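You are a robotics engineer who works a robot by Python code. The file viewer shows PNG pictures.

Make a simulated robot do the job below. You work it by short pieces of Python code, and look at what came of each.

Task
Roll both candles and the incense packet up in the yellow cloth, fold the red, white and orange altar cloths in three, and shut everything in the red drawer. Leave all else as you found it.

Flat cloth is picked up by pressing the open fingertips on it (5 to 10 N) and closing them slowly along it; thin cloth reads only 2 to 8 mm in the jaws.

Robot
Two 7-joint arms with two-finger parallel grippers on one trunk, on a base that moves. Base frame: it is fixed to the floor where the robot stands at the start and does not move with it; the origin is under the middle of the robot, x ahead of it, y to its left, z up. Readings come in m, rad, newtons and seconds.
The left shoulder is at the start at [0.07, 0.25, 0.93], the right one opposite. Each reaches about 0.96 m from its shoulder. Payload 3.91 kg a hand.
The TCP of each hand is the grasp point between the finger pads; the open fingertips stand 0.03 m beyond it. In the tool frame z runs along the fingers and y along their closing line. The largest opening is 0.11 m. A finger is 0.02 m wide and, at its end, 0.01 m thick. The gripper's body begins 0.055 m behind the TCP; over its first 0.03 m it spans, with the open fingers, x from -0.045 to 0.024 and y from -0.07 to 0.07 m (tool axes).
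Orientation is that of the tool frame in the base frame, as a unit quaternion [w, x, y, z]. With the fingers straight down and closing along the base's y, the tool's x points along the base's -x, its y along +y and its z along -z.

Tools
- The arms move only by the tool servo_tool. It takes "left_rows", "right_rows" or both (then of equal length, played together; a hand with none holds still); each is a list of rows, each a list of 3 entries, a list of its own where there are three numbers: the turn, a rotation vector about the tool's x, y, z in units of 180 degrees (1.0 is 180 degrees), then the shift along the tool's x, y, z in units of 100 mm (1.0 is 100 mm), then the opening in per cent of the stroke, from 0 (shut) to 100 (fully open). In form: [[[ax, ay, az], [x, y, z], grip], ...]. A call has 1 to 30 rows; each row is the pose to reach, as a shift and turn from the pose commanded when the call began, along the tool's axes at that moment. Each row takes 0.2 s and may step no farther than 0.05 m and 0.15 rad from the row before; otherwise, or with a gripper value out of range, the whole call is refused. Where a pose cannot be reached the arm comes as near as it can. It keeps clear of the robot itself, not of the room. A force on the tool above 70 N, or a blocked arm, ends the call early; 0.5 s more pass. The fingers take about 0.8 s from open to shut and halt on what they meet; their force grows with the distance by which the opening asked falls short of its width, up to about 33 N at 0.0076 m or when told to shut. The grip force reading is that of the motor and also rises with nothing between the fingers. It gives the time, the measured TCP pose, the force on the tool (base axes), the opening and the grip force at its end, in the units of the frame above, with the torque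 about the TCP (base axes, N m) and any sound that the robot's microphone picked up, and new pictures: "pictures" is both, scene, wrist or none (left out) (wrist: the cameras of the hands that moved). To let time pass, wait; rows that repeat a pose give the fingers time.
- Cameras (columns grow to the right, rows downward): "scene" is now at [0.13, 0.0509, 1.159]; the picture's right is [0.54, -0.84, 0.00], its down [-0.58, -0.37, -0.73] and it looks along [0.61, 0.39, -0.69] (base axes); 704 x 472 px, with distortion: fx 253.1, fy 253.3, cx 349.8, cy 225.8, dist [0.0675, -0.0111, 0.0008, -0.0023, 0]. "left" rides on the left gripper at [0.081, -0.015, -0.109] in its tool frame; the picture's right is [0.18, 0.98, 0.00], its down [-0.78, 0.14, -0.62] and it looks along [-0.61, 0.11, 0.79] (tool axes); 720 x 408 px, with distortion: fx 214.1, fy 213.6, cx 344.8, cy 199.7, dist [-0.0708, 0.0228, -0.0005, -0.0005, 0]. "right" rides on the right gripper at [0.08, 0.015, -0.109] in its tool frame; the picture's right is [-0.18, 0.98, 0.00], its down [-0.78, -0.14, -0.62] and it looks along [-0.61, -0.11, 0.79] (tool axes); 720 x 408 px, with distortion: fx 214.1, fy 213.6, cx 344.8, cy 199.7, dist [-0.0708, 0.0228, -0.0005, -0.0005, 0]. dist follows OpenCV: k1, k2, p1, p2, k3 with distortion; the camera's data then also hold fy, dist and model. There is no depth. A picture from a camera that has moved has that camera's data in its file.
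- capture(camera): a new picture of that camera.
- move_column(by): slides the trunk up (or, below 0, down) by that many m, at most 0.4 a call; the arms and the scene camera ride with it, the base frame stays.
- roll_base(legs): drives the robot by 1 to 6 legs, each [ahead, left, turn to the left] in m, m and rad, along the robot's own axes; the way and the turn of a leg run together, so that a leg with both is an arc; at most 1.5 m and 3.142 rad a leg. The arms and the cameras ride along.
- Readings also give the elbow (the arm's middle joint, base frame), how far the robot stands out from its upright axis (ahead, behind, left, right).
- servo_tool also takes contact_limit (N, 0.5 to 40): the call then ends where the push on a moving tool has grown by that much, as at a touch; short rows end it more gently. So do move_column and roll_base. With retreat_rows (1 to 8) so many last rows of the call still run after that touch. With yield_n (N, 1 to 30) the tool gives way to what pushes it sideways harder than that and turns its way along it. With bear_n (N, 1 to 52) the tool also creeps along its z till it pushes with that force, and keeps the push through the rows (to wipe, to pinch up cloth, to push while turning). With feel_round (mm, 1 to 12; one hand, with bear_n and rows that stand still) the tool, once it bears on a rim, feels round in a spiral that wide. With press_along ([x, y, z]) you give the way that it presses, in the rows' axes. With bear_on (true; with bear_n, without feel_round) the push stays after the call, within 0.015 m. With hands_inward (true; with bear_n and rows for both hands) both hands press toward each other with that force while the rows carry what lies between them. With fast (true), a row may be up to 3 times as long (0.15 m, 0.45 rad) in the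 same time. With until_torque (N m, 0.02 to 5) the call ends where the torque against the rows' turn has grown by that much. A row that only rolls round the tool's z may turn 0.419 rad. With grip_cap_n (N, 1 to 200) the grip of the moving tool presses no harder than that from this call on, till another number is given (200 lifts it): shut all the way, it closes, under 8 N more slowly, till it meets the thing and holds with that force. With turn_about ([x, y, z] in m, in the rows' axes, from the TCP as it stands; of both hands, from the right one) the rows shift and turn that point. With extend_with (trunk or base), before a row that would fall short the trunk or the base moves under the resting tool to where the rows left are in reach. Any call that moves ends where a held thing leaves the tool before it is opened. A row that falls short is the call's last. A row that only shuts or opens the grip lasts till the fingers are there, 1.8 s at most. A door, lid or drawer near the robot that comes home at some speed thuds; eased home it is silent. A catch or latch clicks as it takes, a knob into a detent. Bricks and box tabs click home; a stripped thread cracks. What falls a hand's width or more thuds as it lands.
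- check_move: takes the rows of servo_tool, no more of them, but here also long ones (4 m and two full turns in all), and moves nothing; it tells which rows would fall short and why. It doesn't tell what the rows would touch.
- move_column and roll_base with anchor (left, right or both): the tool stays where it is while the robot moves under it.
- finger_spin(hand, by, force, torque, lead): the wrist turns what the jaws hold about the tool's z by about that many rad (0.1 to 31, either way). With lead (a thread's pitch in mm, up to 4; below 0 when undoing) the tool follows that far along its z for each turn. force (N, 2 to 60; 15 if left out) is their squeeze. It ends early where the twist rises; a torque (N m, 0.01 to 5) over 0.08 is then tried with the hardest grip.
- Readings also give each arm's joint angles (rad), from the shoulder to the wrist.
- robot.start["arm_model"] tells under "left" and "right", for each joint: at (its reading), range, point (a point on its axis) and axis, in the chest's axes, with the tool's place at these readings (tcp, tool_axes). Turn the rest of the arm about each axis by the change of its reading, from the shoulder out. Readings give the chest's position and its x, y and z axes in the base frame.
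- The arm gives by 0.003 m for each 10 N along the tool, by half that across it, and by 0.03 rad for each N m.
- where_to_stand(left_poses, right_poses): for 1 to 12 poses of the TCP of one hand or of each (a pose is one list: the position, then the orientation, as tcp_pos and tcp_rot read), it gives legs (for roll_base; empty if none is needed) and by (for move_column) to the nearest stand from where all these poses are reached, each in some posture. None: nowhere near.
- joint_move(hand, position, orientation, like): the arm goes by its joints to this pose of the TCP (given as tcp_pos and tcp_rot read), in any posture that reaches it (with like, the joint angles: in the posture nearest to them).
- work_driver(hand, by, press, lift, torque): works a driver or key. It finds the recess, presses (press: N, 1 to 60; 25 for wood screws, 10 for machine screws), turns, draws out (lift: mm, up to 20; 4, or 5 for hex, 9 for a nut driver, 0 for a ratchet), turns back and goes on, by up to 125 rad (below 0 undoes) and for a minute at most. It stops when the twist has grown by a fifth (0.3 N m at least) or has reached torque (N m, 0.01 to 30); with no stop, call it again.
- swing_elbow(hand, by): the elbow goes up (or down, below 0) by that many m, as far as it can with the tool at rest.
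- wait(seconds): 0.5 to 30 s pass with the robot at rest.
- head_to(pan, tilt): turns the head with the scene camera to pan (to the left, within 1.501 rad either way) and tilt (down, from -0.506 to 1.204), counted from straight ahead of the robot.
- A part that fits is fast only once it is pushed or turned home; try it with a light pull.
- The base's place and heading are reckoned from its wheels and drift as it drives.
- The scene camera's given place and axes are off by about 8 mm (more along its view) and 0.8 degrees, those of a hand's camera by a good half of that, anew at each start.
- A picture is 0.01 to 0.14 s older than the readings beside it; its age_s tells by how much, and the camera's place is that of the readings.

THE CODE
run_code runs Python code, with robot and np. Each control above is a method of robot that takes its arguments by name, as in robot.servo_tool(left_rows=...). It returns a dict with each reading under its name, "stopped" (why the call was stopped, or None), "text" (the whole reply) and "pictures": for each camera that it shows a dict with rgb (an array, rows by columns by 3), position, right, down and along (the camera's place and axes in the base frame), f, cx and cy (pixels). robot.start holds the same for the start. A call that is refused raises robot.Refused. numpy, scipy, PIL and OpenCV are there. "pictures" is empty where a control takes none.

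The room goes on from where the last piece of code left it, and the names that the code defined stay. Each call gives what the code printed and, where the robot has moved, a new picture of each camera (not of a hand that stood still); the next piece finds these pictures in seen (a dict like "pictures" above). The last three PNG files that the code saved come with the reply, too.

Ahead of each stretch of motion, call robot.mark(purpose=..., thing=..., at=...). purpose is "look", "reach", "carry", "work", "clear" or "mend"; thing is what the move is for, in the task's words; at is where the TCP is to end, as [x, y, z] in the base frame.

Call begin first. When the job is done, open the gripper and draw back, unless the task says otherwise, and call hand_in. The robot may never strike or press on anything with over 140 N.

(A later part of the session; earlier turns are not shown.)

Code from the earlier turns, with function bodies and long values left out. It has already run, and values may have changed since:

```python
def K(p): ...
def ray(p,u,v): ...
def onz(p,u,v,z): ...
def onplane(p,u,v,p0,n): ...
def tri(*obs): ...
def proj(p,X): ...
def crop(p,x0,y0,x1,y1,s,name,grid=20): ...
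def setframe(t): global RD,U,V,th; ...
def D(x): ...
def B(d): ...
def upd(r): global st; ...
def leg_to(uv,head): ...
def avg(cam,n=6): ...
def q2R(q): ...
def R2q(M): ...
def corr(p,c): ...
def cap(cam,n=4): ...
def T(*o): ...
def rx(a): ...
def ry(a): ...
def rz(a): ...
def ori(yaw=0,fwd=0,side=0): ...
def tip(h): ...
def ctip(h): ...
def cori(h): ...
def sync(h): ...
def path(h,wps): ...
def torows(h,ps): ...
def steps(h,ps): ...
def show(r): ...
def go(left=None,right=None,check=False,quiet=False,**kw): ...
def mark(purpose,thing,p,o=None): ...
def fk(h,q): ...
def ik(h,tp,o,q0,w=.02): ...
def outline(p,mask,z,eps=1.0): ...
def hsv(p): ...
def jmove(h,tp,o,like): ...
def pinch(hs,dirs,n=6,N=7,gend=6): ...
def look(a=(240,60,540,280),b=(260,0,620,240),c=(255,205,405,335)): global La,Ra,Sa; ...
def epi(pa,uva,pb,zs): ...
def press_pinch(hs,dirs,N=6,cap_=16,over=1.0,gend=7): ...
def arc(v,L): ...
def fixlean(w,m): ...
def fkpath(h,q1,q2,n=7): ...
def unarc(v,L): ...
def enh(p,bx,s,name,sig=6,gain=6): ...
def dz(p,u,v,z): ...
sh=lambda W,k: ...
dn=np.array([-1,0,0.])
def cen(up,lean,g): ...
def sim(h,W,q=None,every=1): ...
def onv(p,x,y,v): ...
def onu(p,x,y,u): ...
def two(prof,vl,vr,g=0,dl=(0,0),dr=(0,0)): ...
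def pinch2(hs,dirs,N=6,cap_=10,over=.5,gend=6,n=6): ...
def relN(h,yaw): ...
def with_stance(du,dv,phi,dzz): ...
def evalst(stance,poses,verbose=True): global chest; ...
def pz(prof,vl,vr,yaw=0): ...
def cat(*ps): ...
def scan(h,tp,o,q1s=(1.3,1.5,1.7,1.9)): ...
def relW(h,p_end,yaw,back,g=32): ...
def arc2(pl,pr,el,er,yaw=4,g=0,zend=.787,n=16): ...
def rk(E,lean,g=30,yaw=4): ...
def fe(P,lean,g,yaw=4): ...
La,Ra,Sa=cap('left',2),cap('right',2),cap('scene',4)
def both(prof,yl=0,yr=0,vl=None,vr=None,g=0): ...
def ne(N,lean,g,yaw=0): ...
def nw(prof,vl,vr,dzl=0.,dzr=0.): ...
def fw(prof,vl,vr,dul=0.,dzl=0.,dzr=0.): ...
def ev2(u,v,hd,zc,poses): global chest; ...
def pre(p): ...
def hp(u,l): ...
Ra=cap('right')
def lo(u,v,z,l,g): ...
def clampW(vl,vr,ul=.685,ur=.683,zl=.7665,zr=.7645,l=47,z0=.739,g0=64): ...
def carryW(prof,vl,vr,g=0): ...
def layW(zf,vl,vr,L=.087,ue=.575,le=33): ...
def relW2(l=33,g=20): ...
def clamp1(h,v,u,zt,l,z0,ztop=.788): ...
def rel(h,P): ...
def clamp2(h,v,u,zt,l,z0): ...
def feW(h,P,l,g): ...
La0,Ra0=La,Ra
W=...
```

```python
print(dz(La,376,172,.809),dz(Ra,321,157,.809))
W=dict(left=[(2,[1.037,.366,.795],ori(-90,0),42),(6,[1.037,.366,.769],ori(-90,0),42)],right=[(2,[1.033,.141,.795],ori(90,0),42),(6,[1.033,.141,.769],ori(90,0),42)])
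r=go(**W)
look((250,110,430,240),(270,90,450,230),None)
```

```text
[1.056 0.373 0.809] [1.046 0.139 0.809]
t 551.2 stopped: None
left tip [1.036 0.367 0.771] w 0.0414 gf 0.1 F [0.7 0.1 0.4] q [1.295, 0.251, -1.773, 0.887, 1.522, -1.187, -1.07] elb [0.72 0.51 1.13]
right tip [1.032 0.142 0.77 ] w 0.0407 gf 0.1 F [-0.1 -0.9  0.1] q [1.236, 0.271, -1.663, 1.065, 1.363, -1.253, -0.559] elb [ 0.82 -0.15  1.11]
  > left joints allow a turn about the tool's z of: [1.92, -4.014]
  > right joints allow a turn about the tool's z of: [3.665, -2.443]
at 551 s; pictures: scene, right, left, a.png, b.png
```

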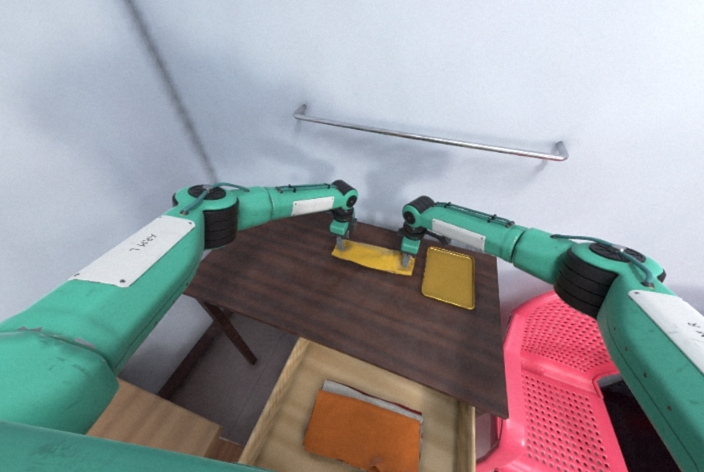

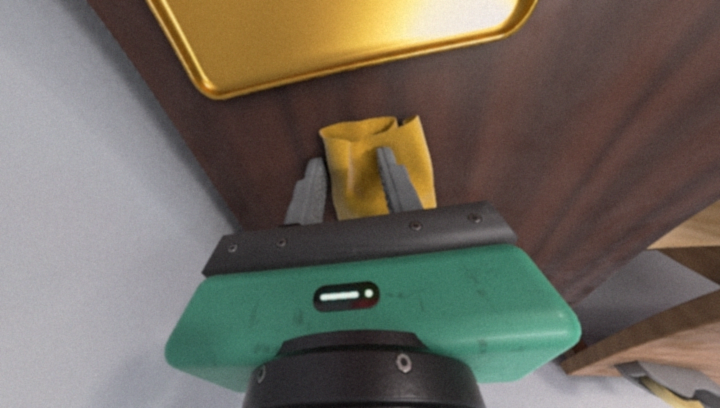

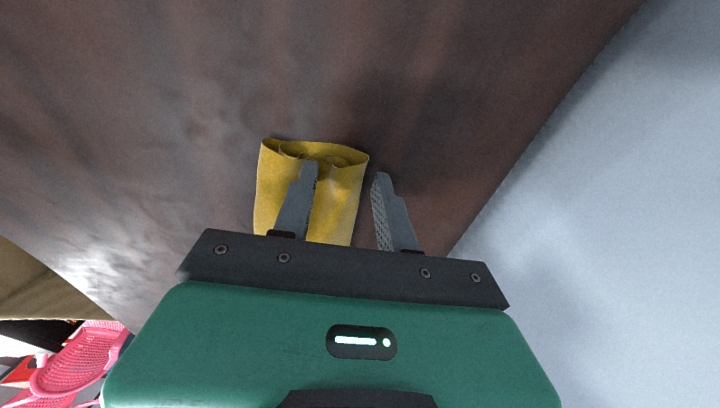

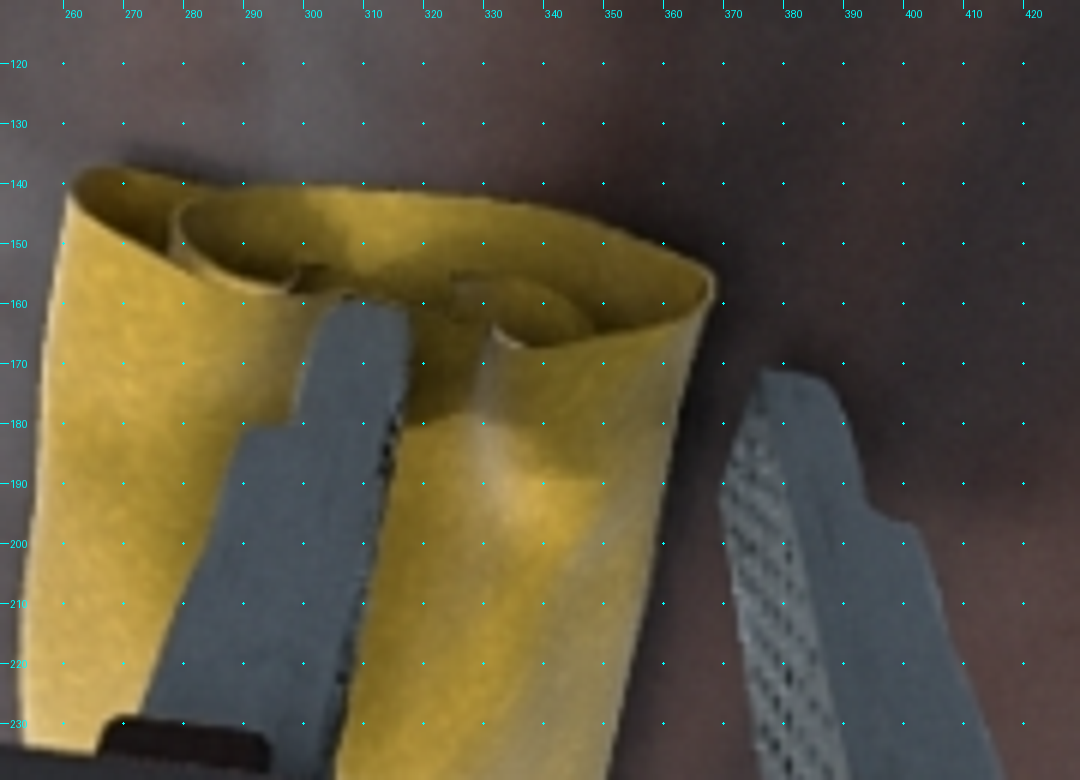

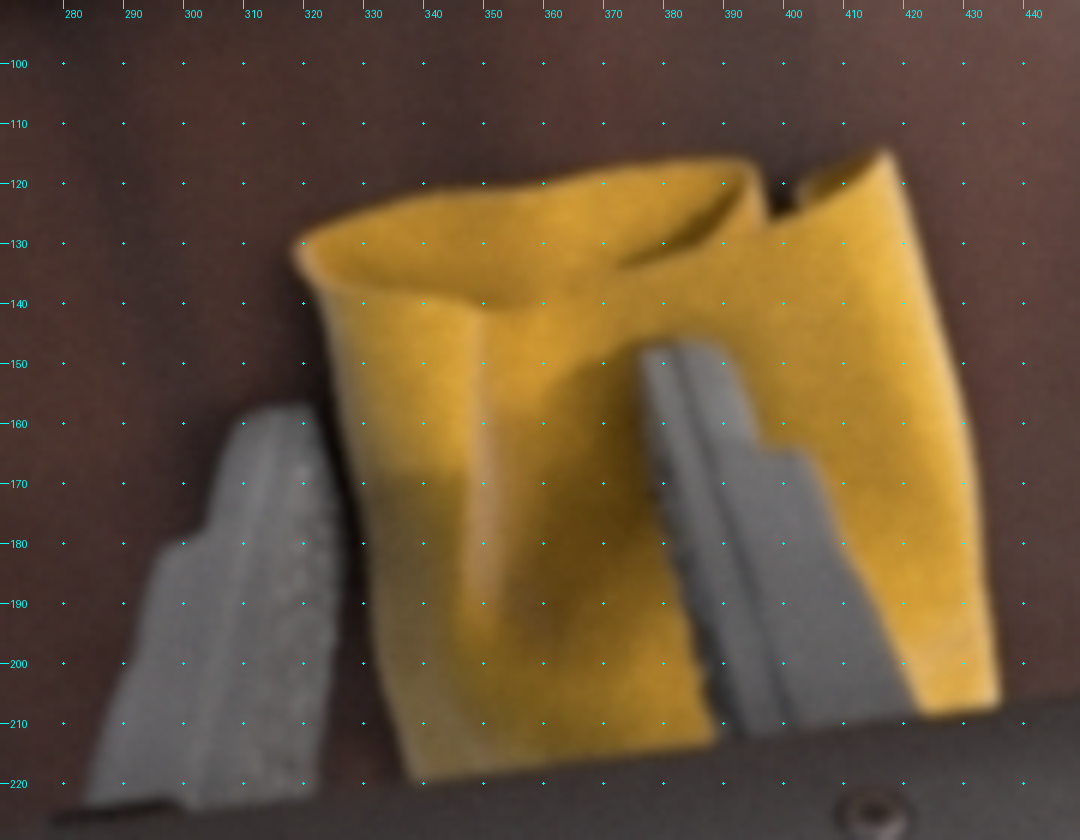

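```python
r=press_pinch(['left','right'],[dn,dn],N=5,cap_=26,over=.25)
look((250,110,430,240),(270,90,450,230),(310,220,440,300))
```

```text
t 553.8 stopped: stopped in row 7 (left hand): the held thing left the tool; the commanded pose is now the measured one
left tip [1.032 0.367 0.767] w 0.0078 gf 0.4 F [ 0.5 -0.5  1.4] q [1.288, 0.258, -1.766, 0.894, 1.518, -1.187, -1.07] elb [0.72 0.51 1.13]
right tip [1.027 0.142 0.763] w 0.0074 gf 0.1 F [-0.1 -0.2  1.2] q [1.223, 0.269, -1.663, 1.065, 1.354, -1.248, -0.555] elb [ 0.82 -0.15  1.11]
  > left joints allow a turn about the tool's z of: [1.92, -4.014]
  > right joints allow a turn about the tool's z of: [3.665, -2.443]
  > stopped in row 7 (left hand): the held thing left the tool; the commanded pose is now the measured one
at 554 s; pictures: scene, right, left, a.png, b.png, c.png
```

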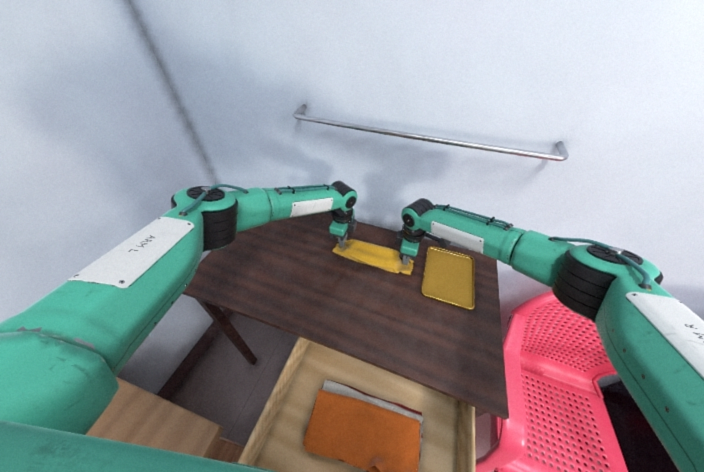

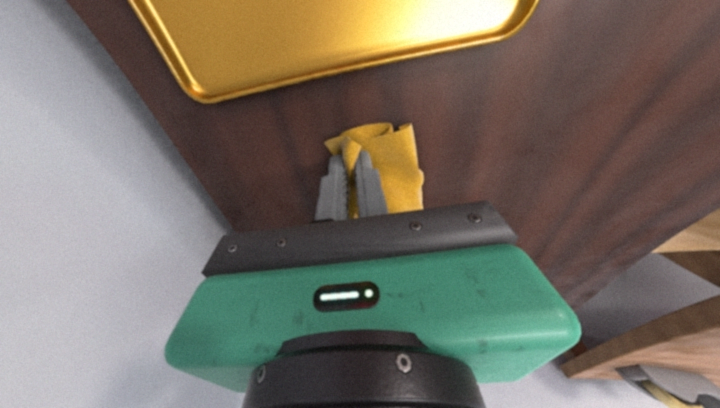

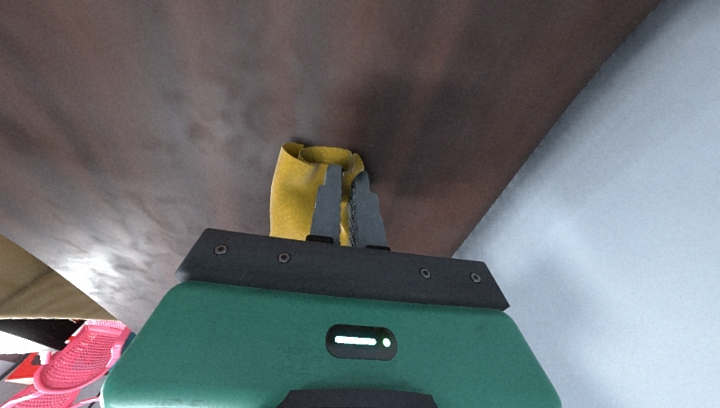

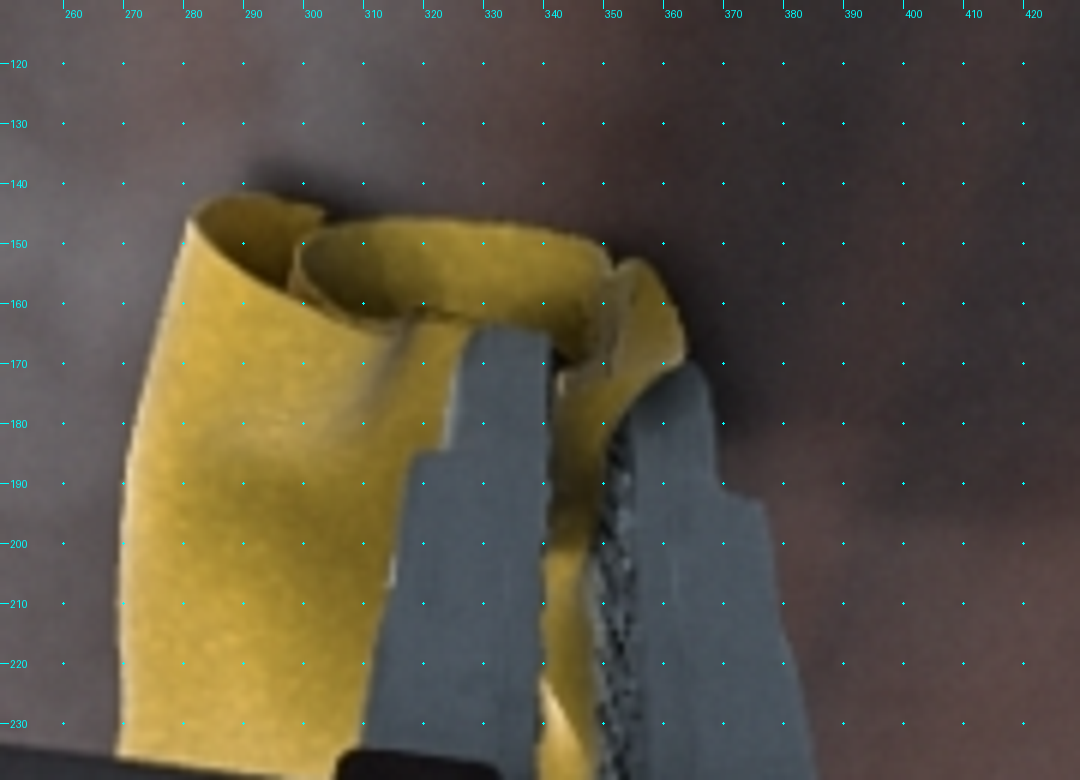

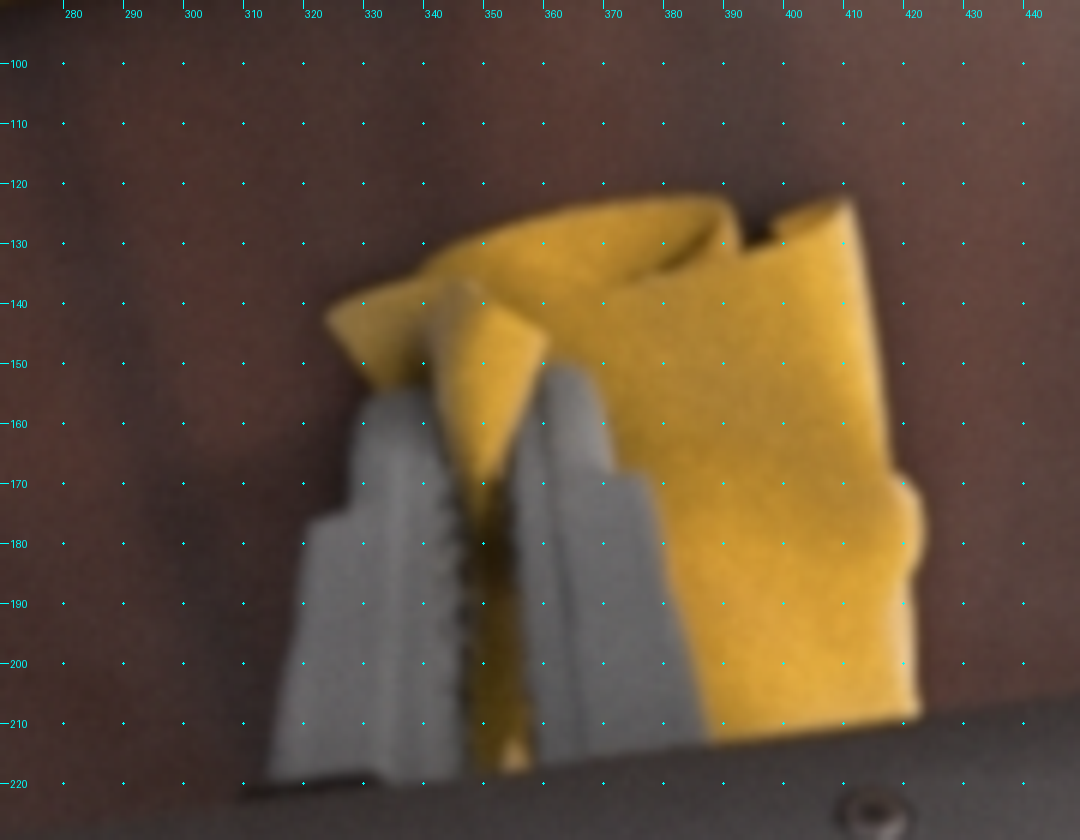

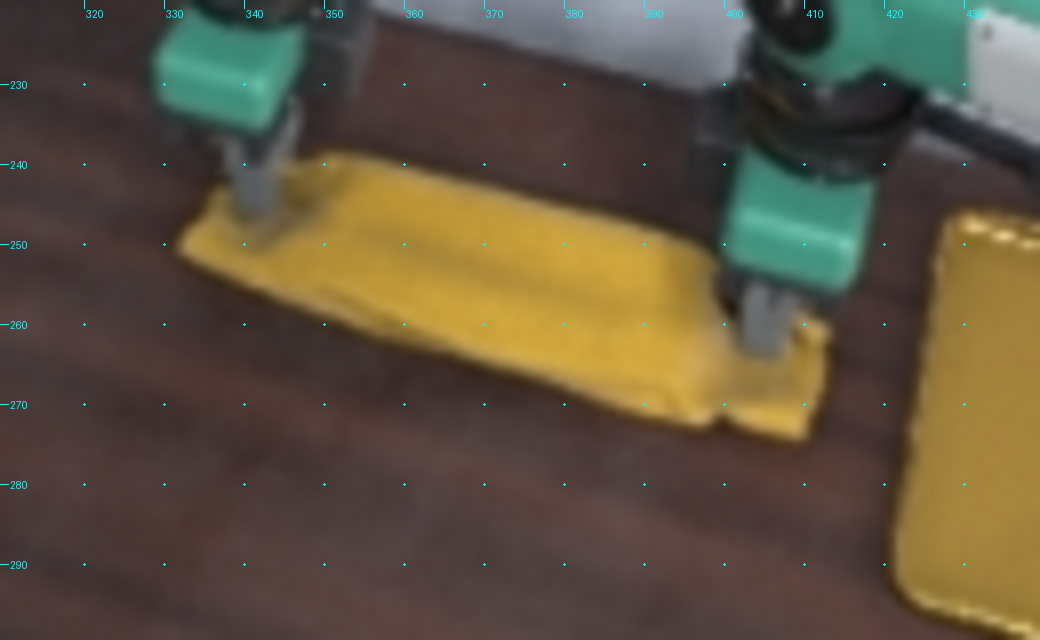

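```python
r=go(left=[(3,None,None,0)],right=[(3,None,None,0)],grip_cap_n=26)
look((270,120,410,240),(290,100,430,220),None)
```

```text
t 554.8 stopped: None
left tip [1.033 0.367 0.769] w 0.0033 gf 33.4 F [ 0.6 -1.4  3.9] q [1.288, 0.257, -1.763, 0.888, 1.524, -1.189, -1.075] elb [0.72 0.51 1.13]
right tip [1.028 0.142 0.763] w 0.0019 gf 32.7 F [-0.1  0.1  1.8] q [1.223, 0.269, -1.662, 1.063, 1.356, -1.248, -0.557] elb [ 0.82 -0.15  1.11]
  > left joints allow a turn about the tool's z of: [1.92, -4.014]
  > right joints allow a turn about the tool's z of: [3.665, -2.443]
at 555 s; pictures: scene, right, left, a.png, b.png
```

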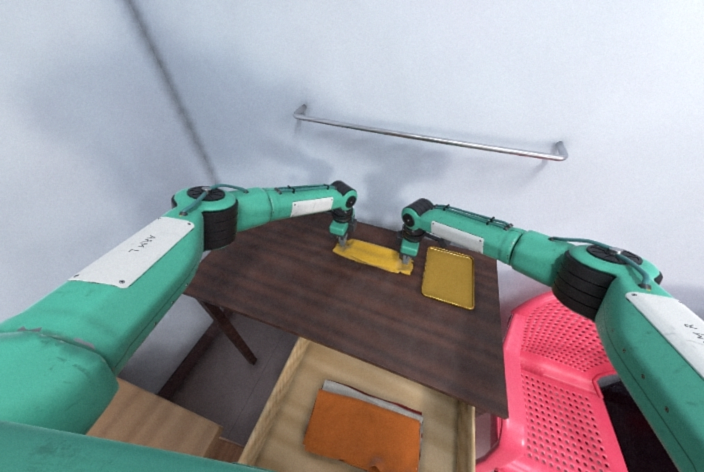

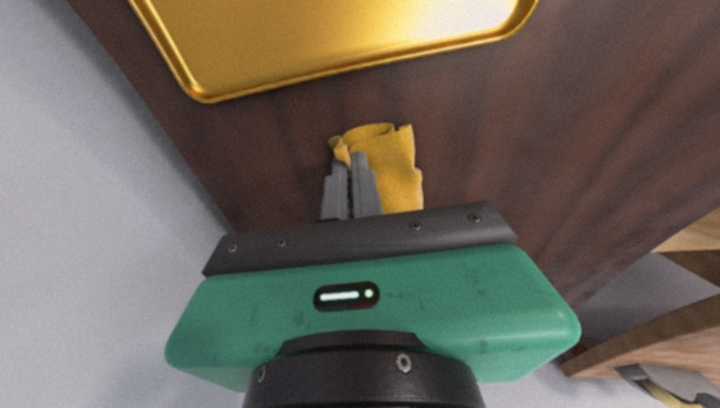

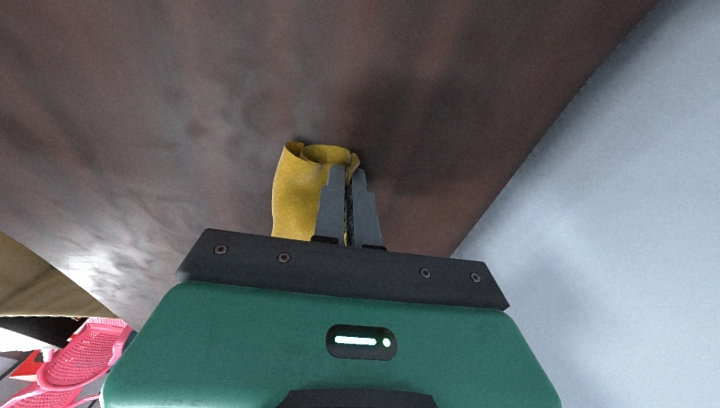

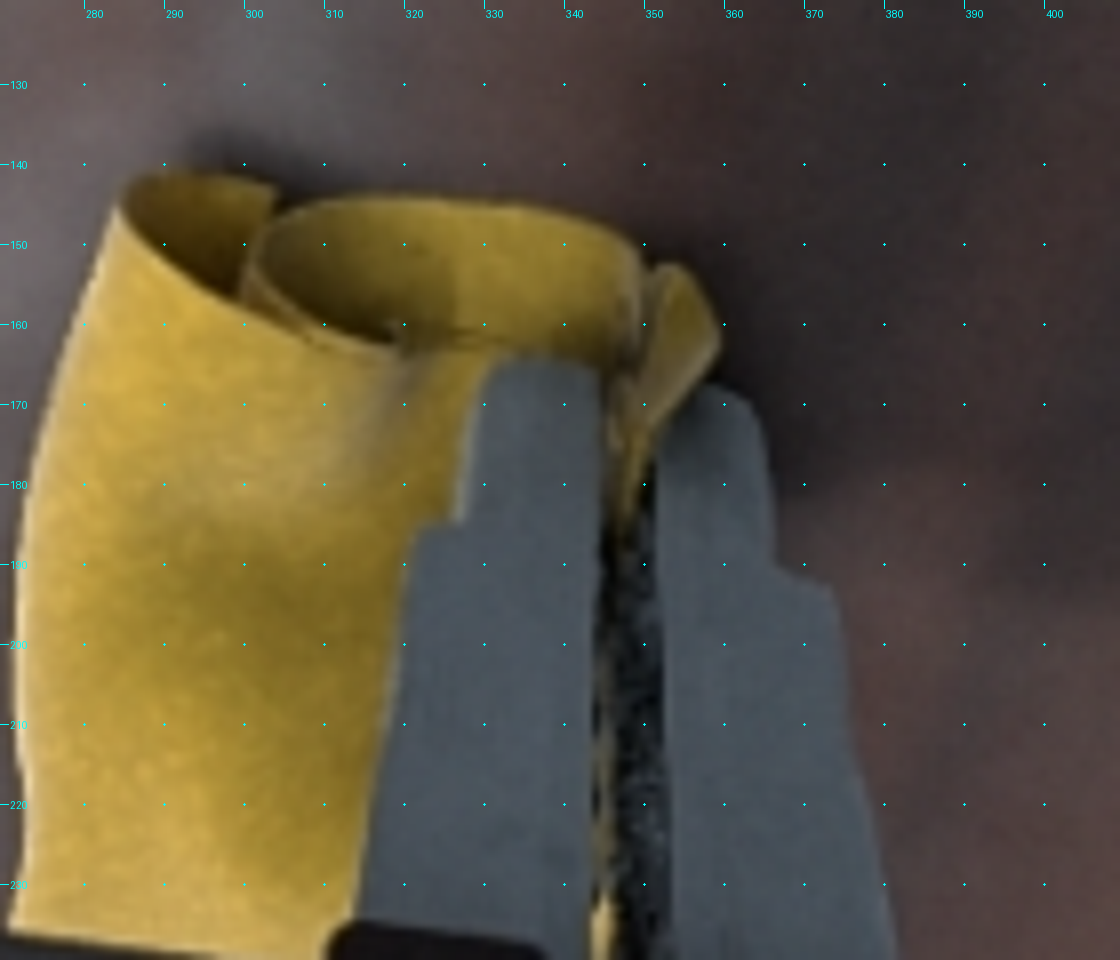

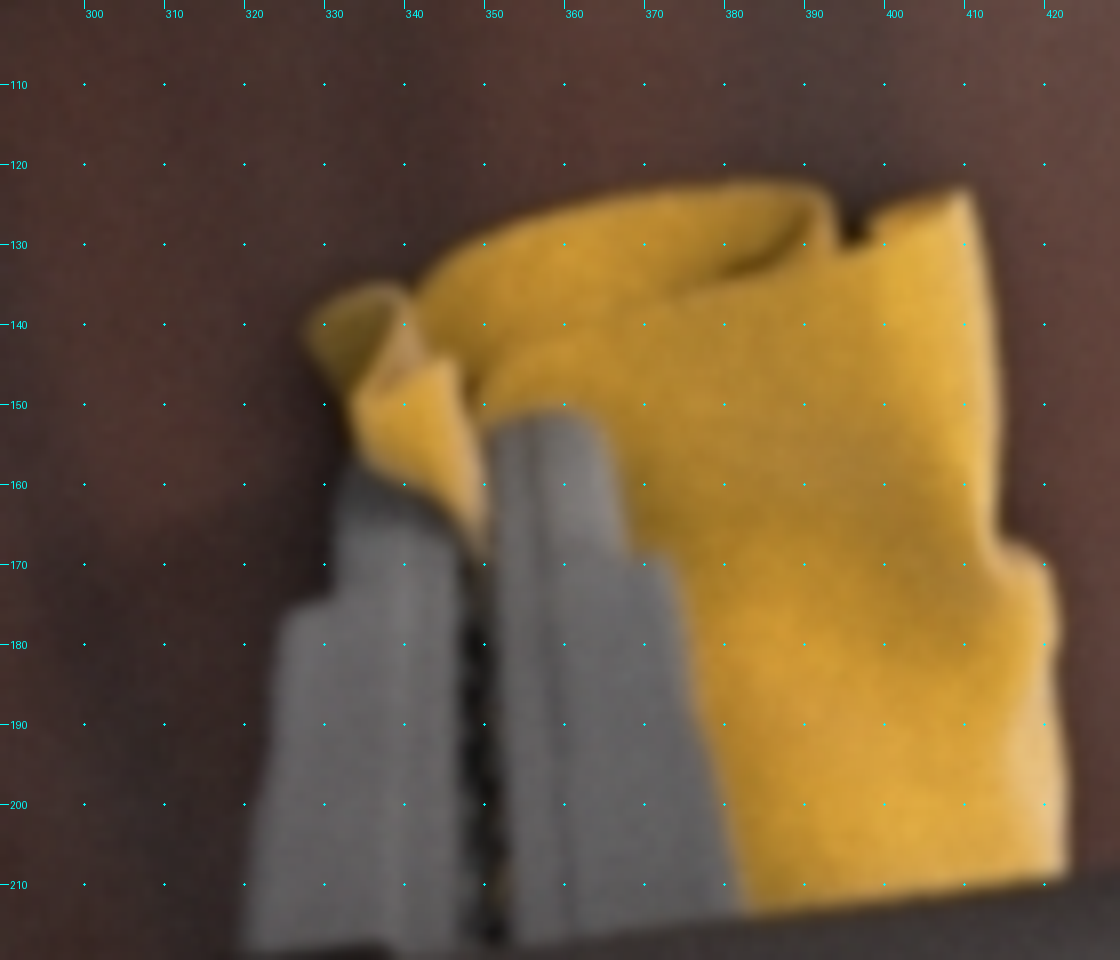

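```python
sync('left');sync('right')
mark('carry','yellow roll into the red drawer',[.50,.2575,.657],ori(-90,0))
r=go(left=[(4,[1.024,.367,.790],ori(-90,0),0),(9,[1.006,.367,.818],ori(-90,0),0)],right=[(4,[1.019,.142,.786],ori(90,0),0),(9,[1.001,.142,.814],ori(90,0),0)])
look((270,100,410,240),(290,80,430,220),(310,220,440,300))
```

```text
t 557.0 stopped: None
left tip [1.005 0.368 0.817] w 0.0033 gf 32.9 F [ 0.7 -0.5 -0.6] q [1.36, 0.37, -1.758, 1.143, 1.485, -1.246, -0.935] elb [0.7  0.56 1.16]
right tip [1.001 0.142 0.813] w 0.0019 gf 32.9 F [-0.2 -0.2 -0.4] q [1.276, 0.344, -1.641, 1.269, 1.349, -1.328, -0.44] elb [ 0.83 -0.18  1.13]
  > left joints allow a turn about the tool's z of: [1.92, -4.014]
  > right joints allow a turn about the tool's z of: [3.491, -2.443]
at 557 s; pictures: scene, right, left, a.png, b.png, c.png
```

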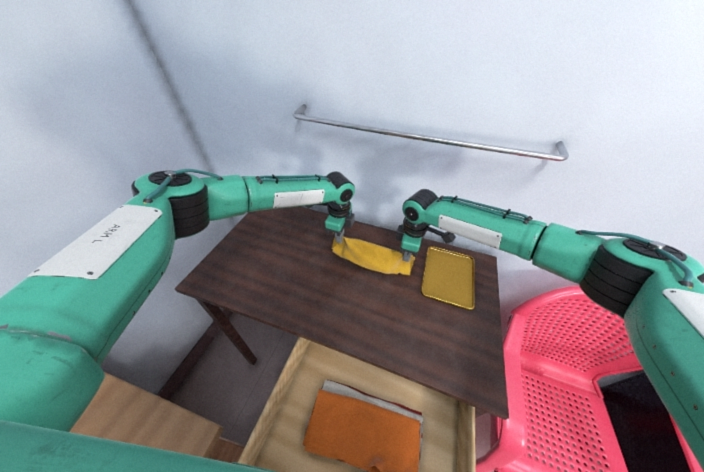

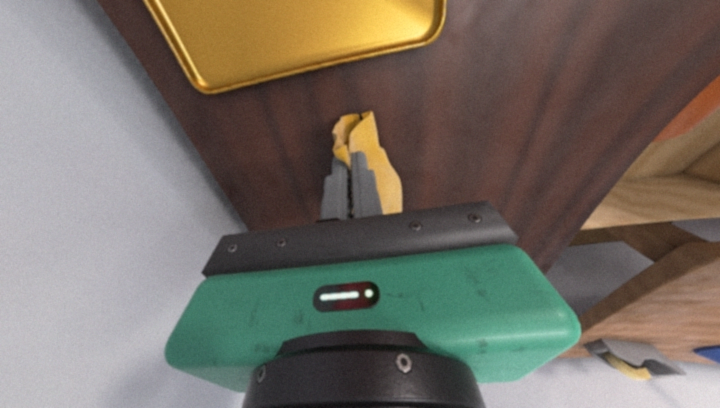

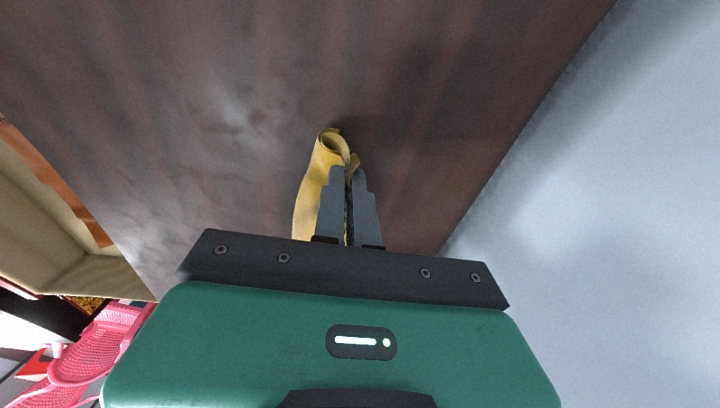

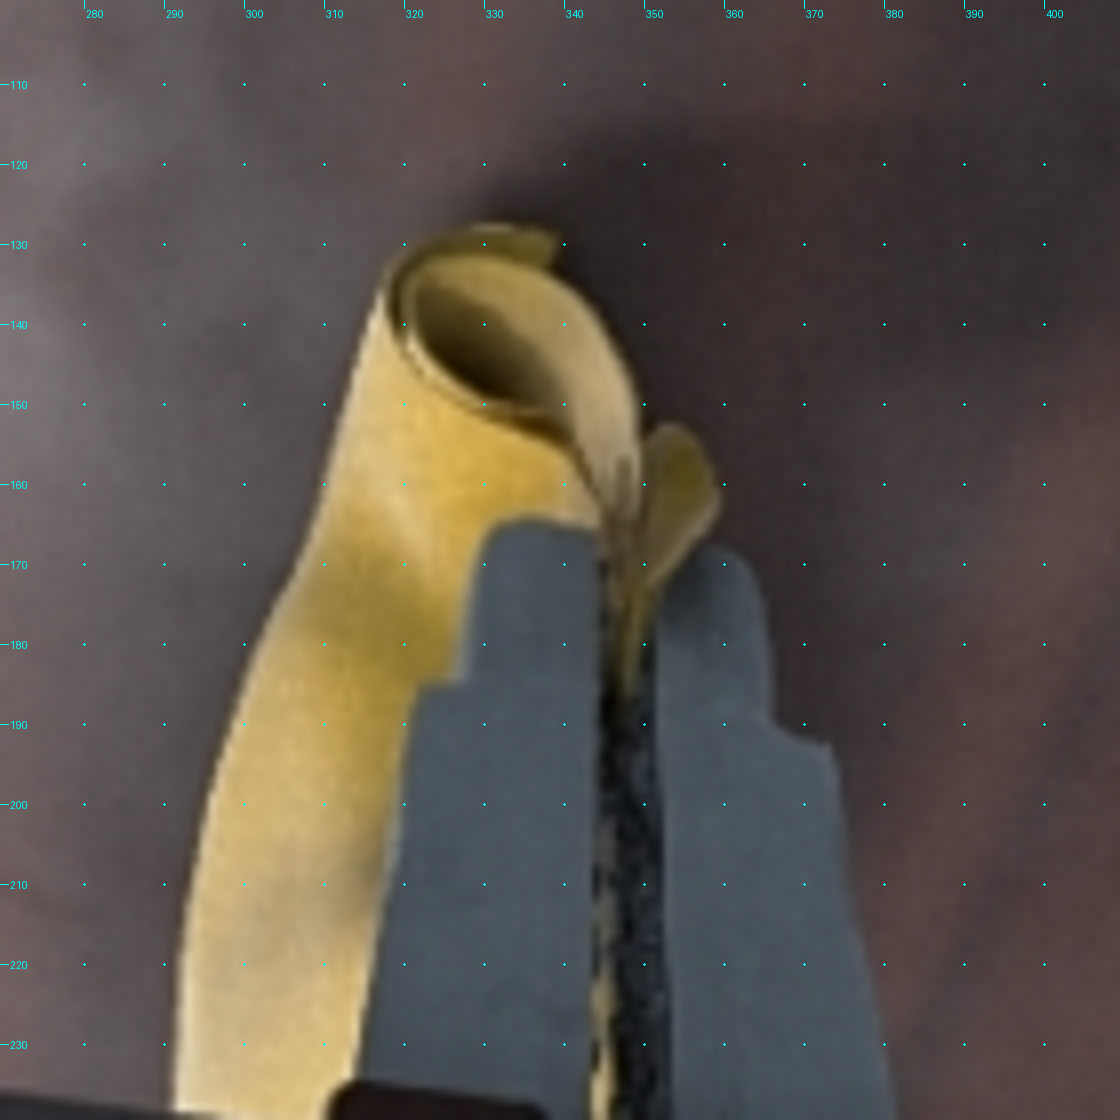

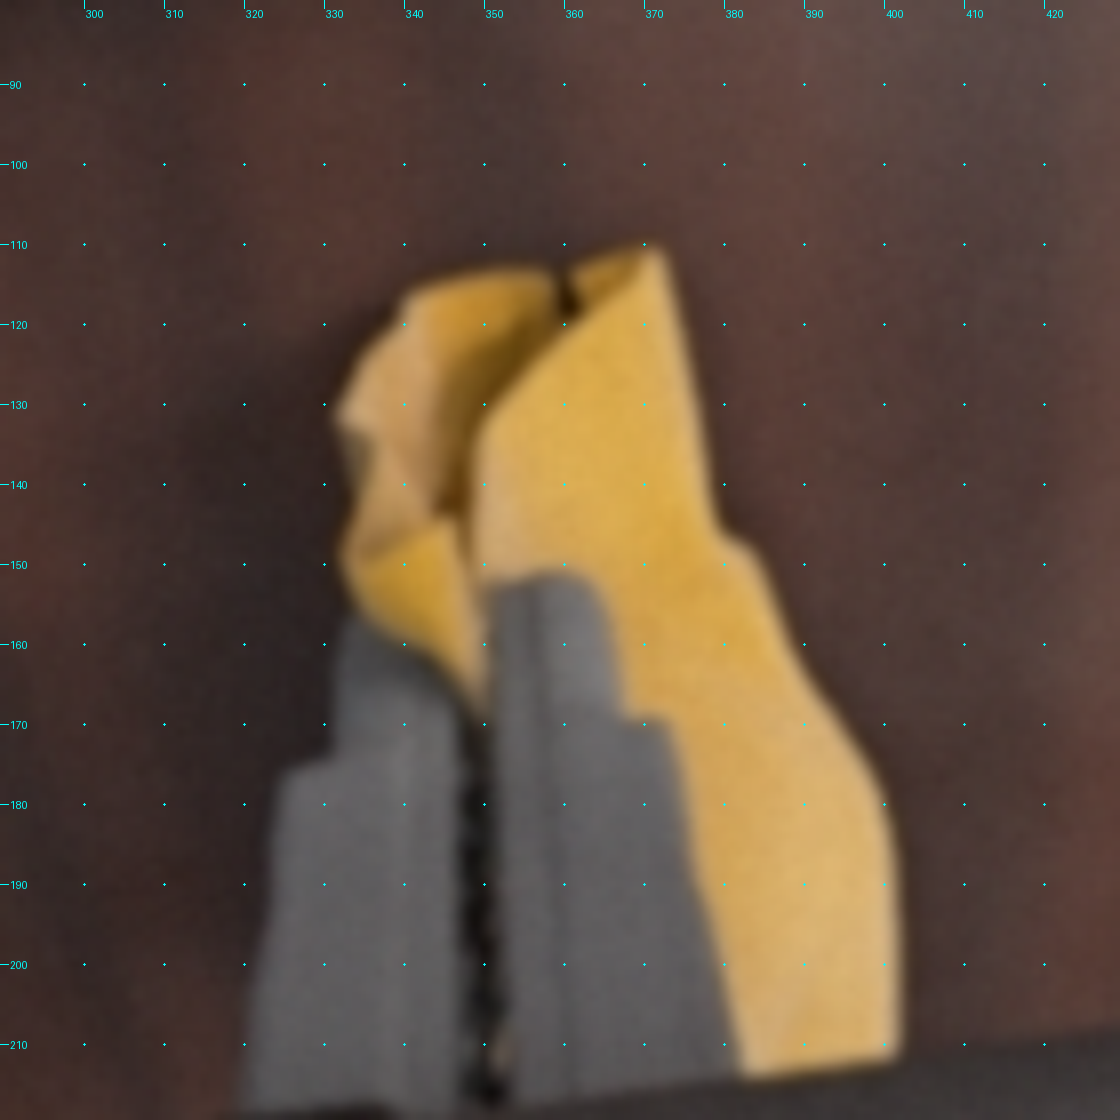

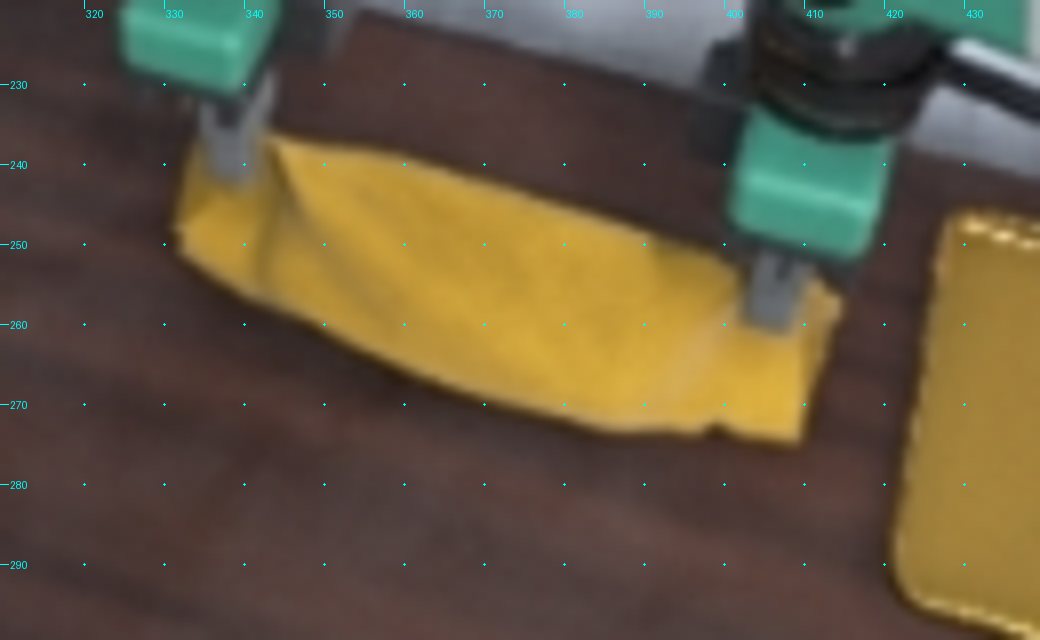

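```python
L1,R1=La,Ra
r=go(left=[(6,[.992,.367,.846],ori(-90,0),0)],right=[(6,[.987,.142,.842],ori(90,0),0)])
look((270,100,410,240),(290,80,430,220),(310,220,440,300))
```

```text
t 558.6 stopped: None
left tip [0.991 0.368 0.844] w 0.0033 gf 33.1 F [ 0.6 -0.4 -0.5] q [1.41, 0.417, -1.772, 1.251, 1.503, -1.267, -0.883] elb [0.7  0.57 1.18]
right tip [0.987 0.142 0.841] w 0.0019 gf 32.9 F [-0.1 -0.7 -0.2] q [1.319, 0.375, -1.648, 1.363, 1.37, -1.358, -0.384] elb [ 0.83 -0.19  1.15]
  > left joints allow a turn about the tool's z of: [2.094, -3.84]
  > right joints allow a turn about the tool's z of: [3.491, -2.618]
at 559 s; pictures: scene, right, left, a.png, b.png, c.png
```

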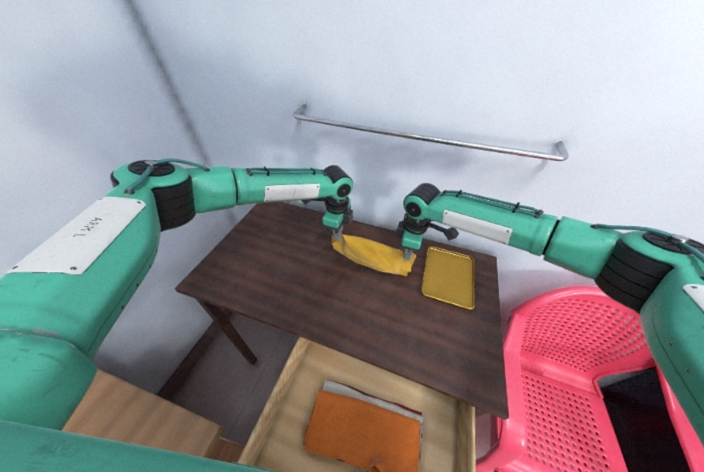

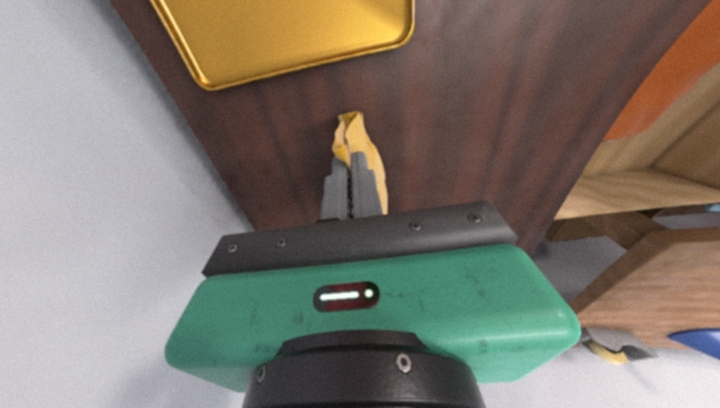

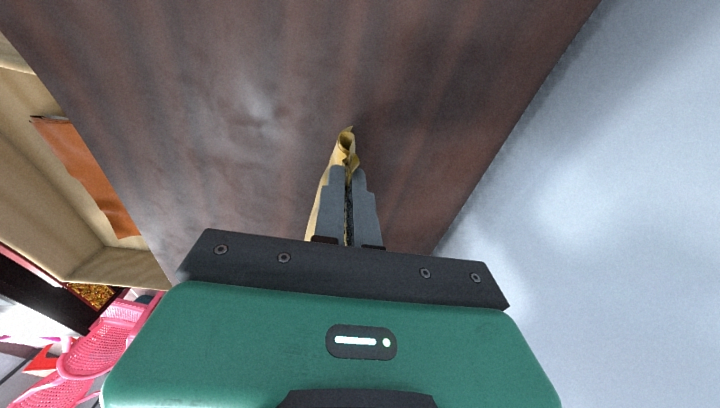

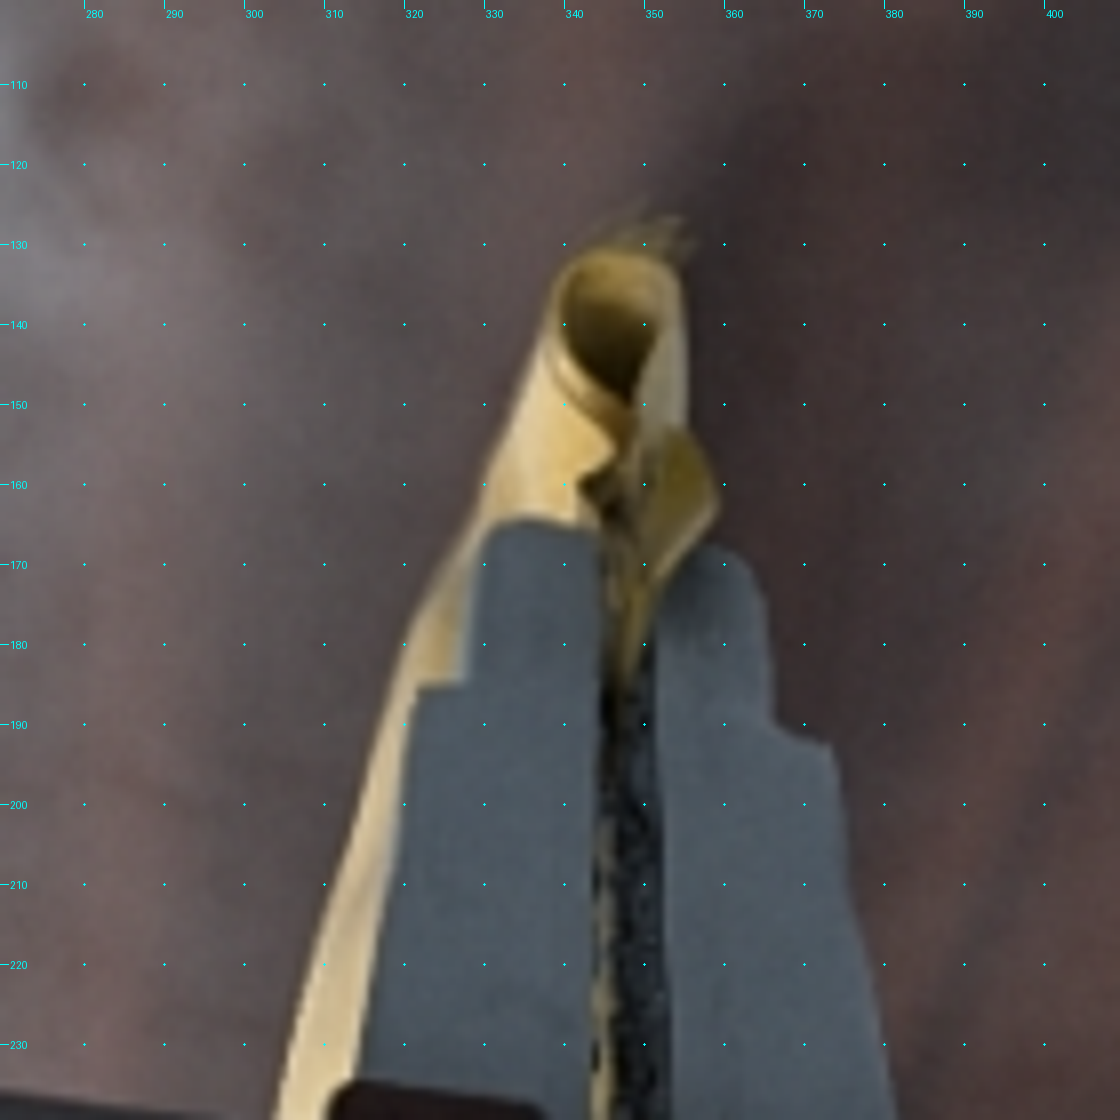

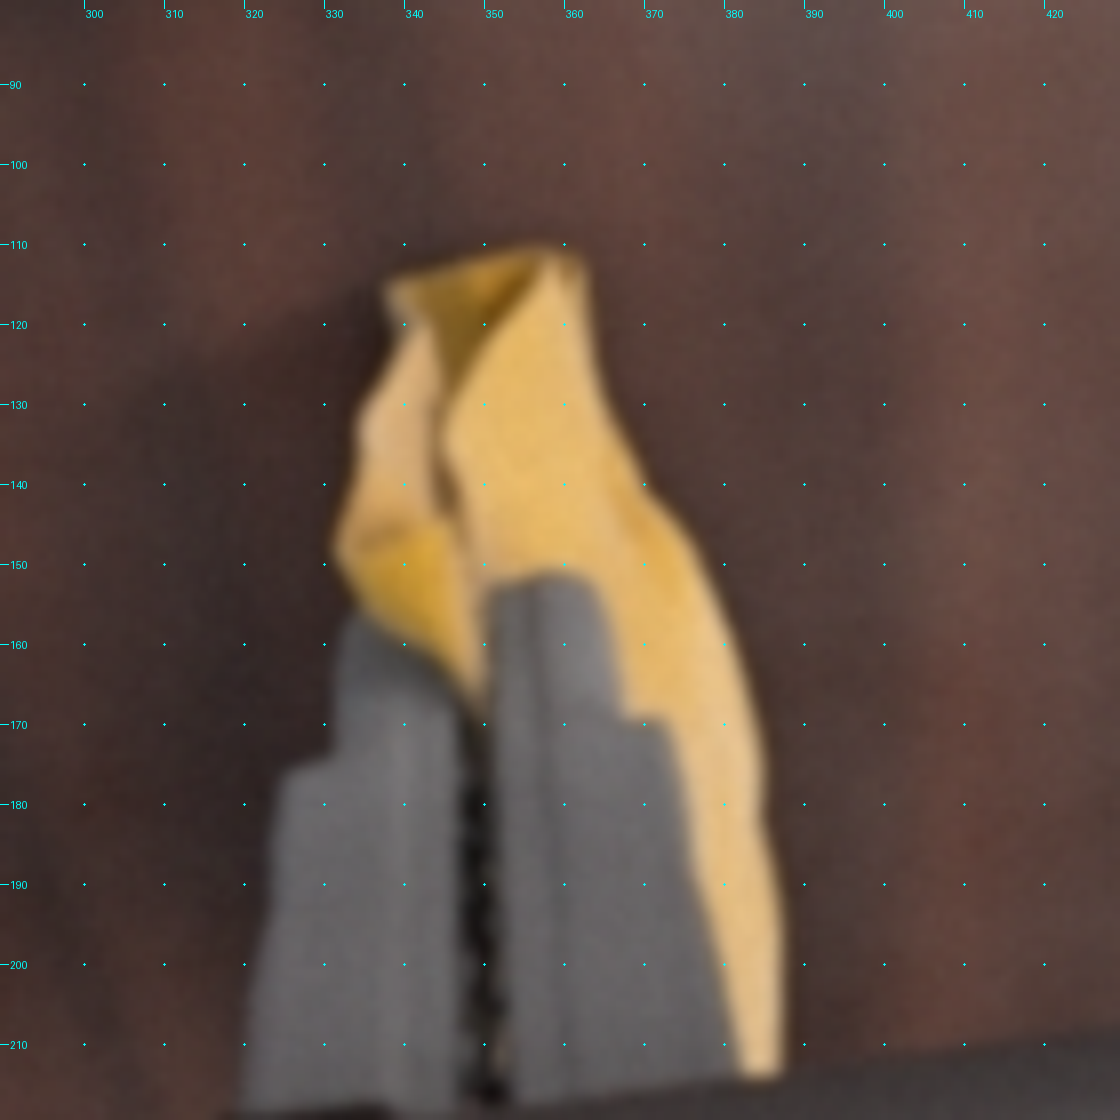

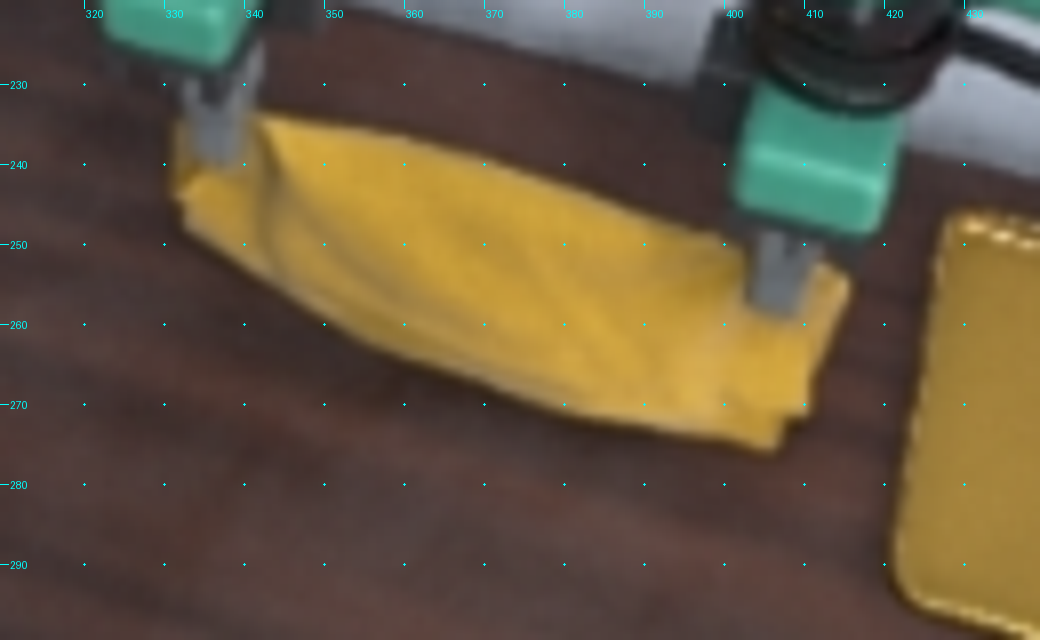

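```python
print([onv(La,345,131,v) for v in(.38,.385)],[onv(Ra,350,112,v) for v in(.116,.122)])
r=go(left=[(4,[.982,.365,.872],ori(-90,0),0),(9,[.945,.355,.885],ori(-90,0),0)],right=[(4,[.978,.140,.869],ori(90,0),0),(9,[.942,.130,.882],ori(90,0),0)])
look((270,100,410,240),(290,80,430,220),(310,220,440,310))
```

```text
[array([0.991, 0.38 , 0.783]), array([0.99 , 0.385, 0.797])] [array([0.981, 0.116, 0.809]), array([0.981, 0.122, 0.788])]
t 561.3 stopped: None
left tip [0.944 0.355 0.884] w 0.0033 gf 33.6 F [ 0.4 -0.5  0. ] q [1.468, 0.506, -1.768, 1.492, 1.489, -1.314, -0.737] elb [0.68 0.6  1.2 ]
right tip [0.941 0.131 0.881] w 0.0019 gf 33.4 F [-0.  -0.4 -0.1] q [1.353, 0.461, -1.623, 1.588, 1.367, -1.424, -0.255] elb [ 0.83 -0.22  1.16]
  > left joints allow a turn about the tool's z of: [2.269, -3.665]
  > right joints allow a turn about the tool's z of: [3.316, -2.618]
at 562 s; pictures: scene, right, left, a.png, b.png, c.png
```

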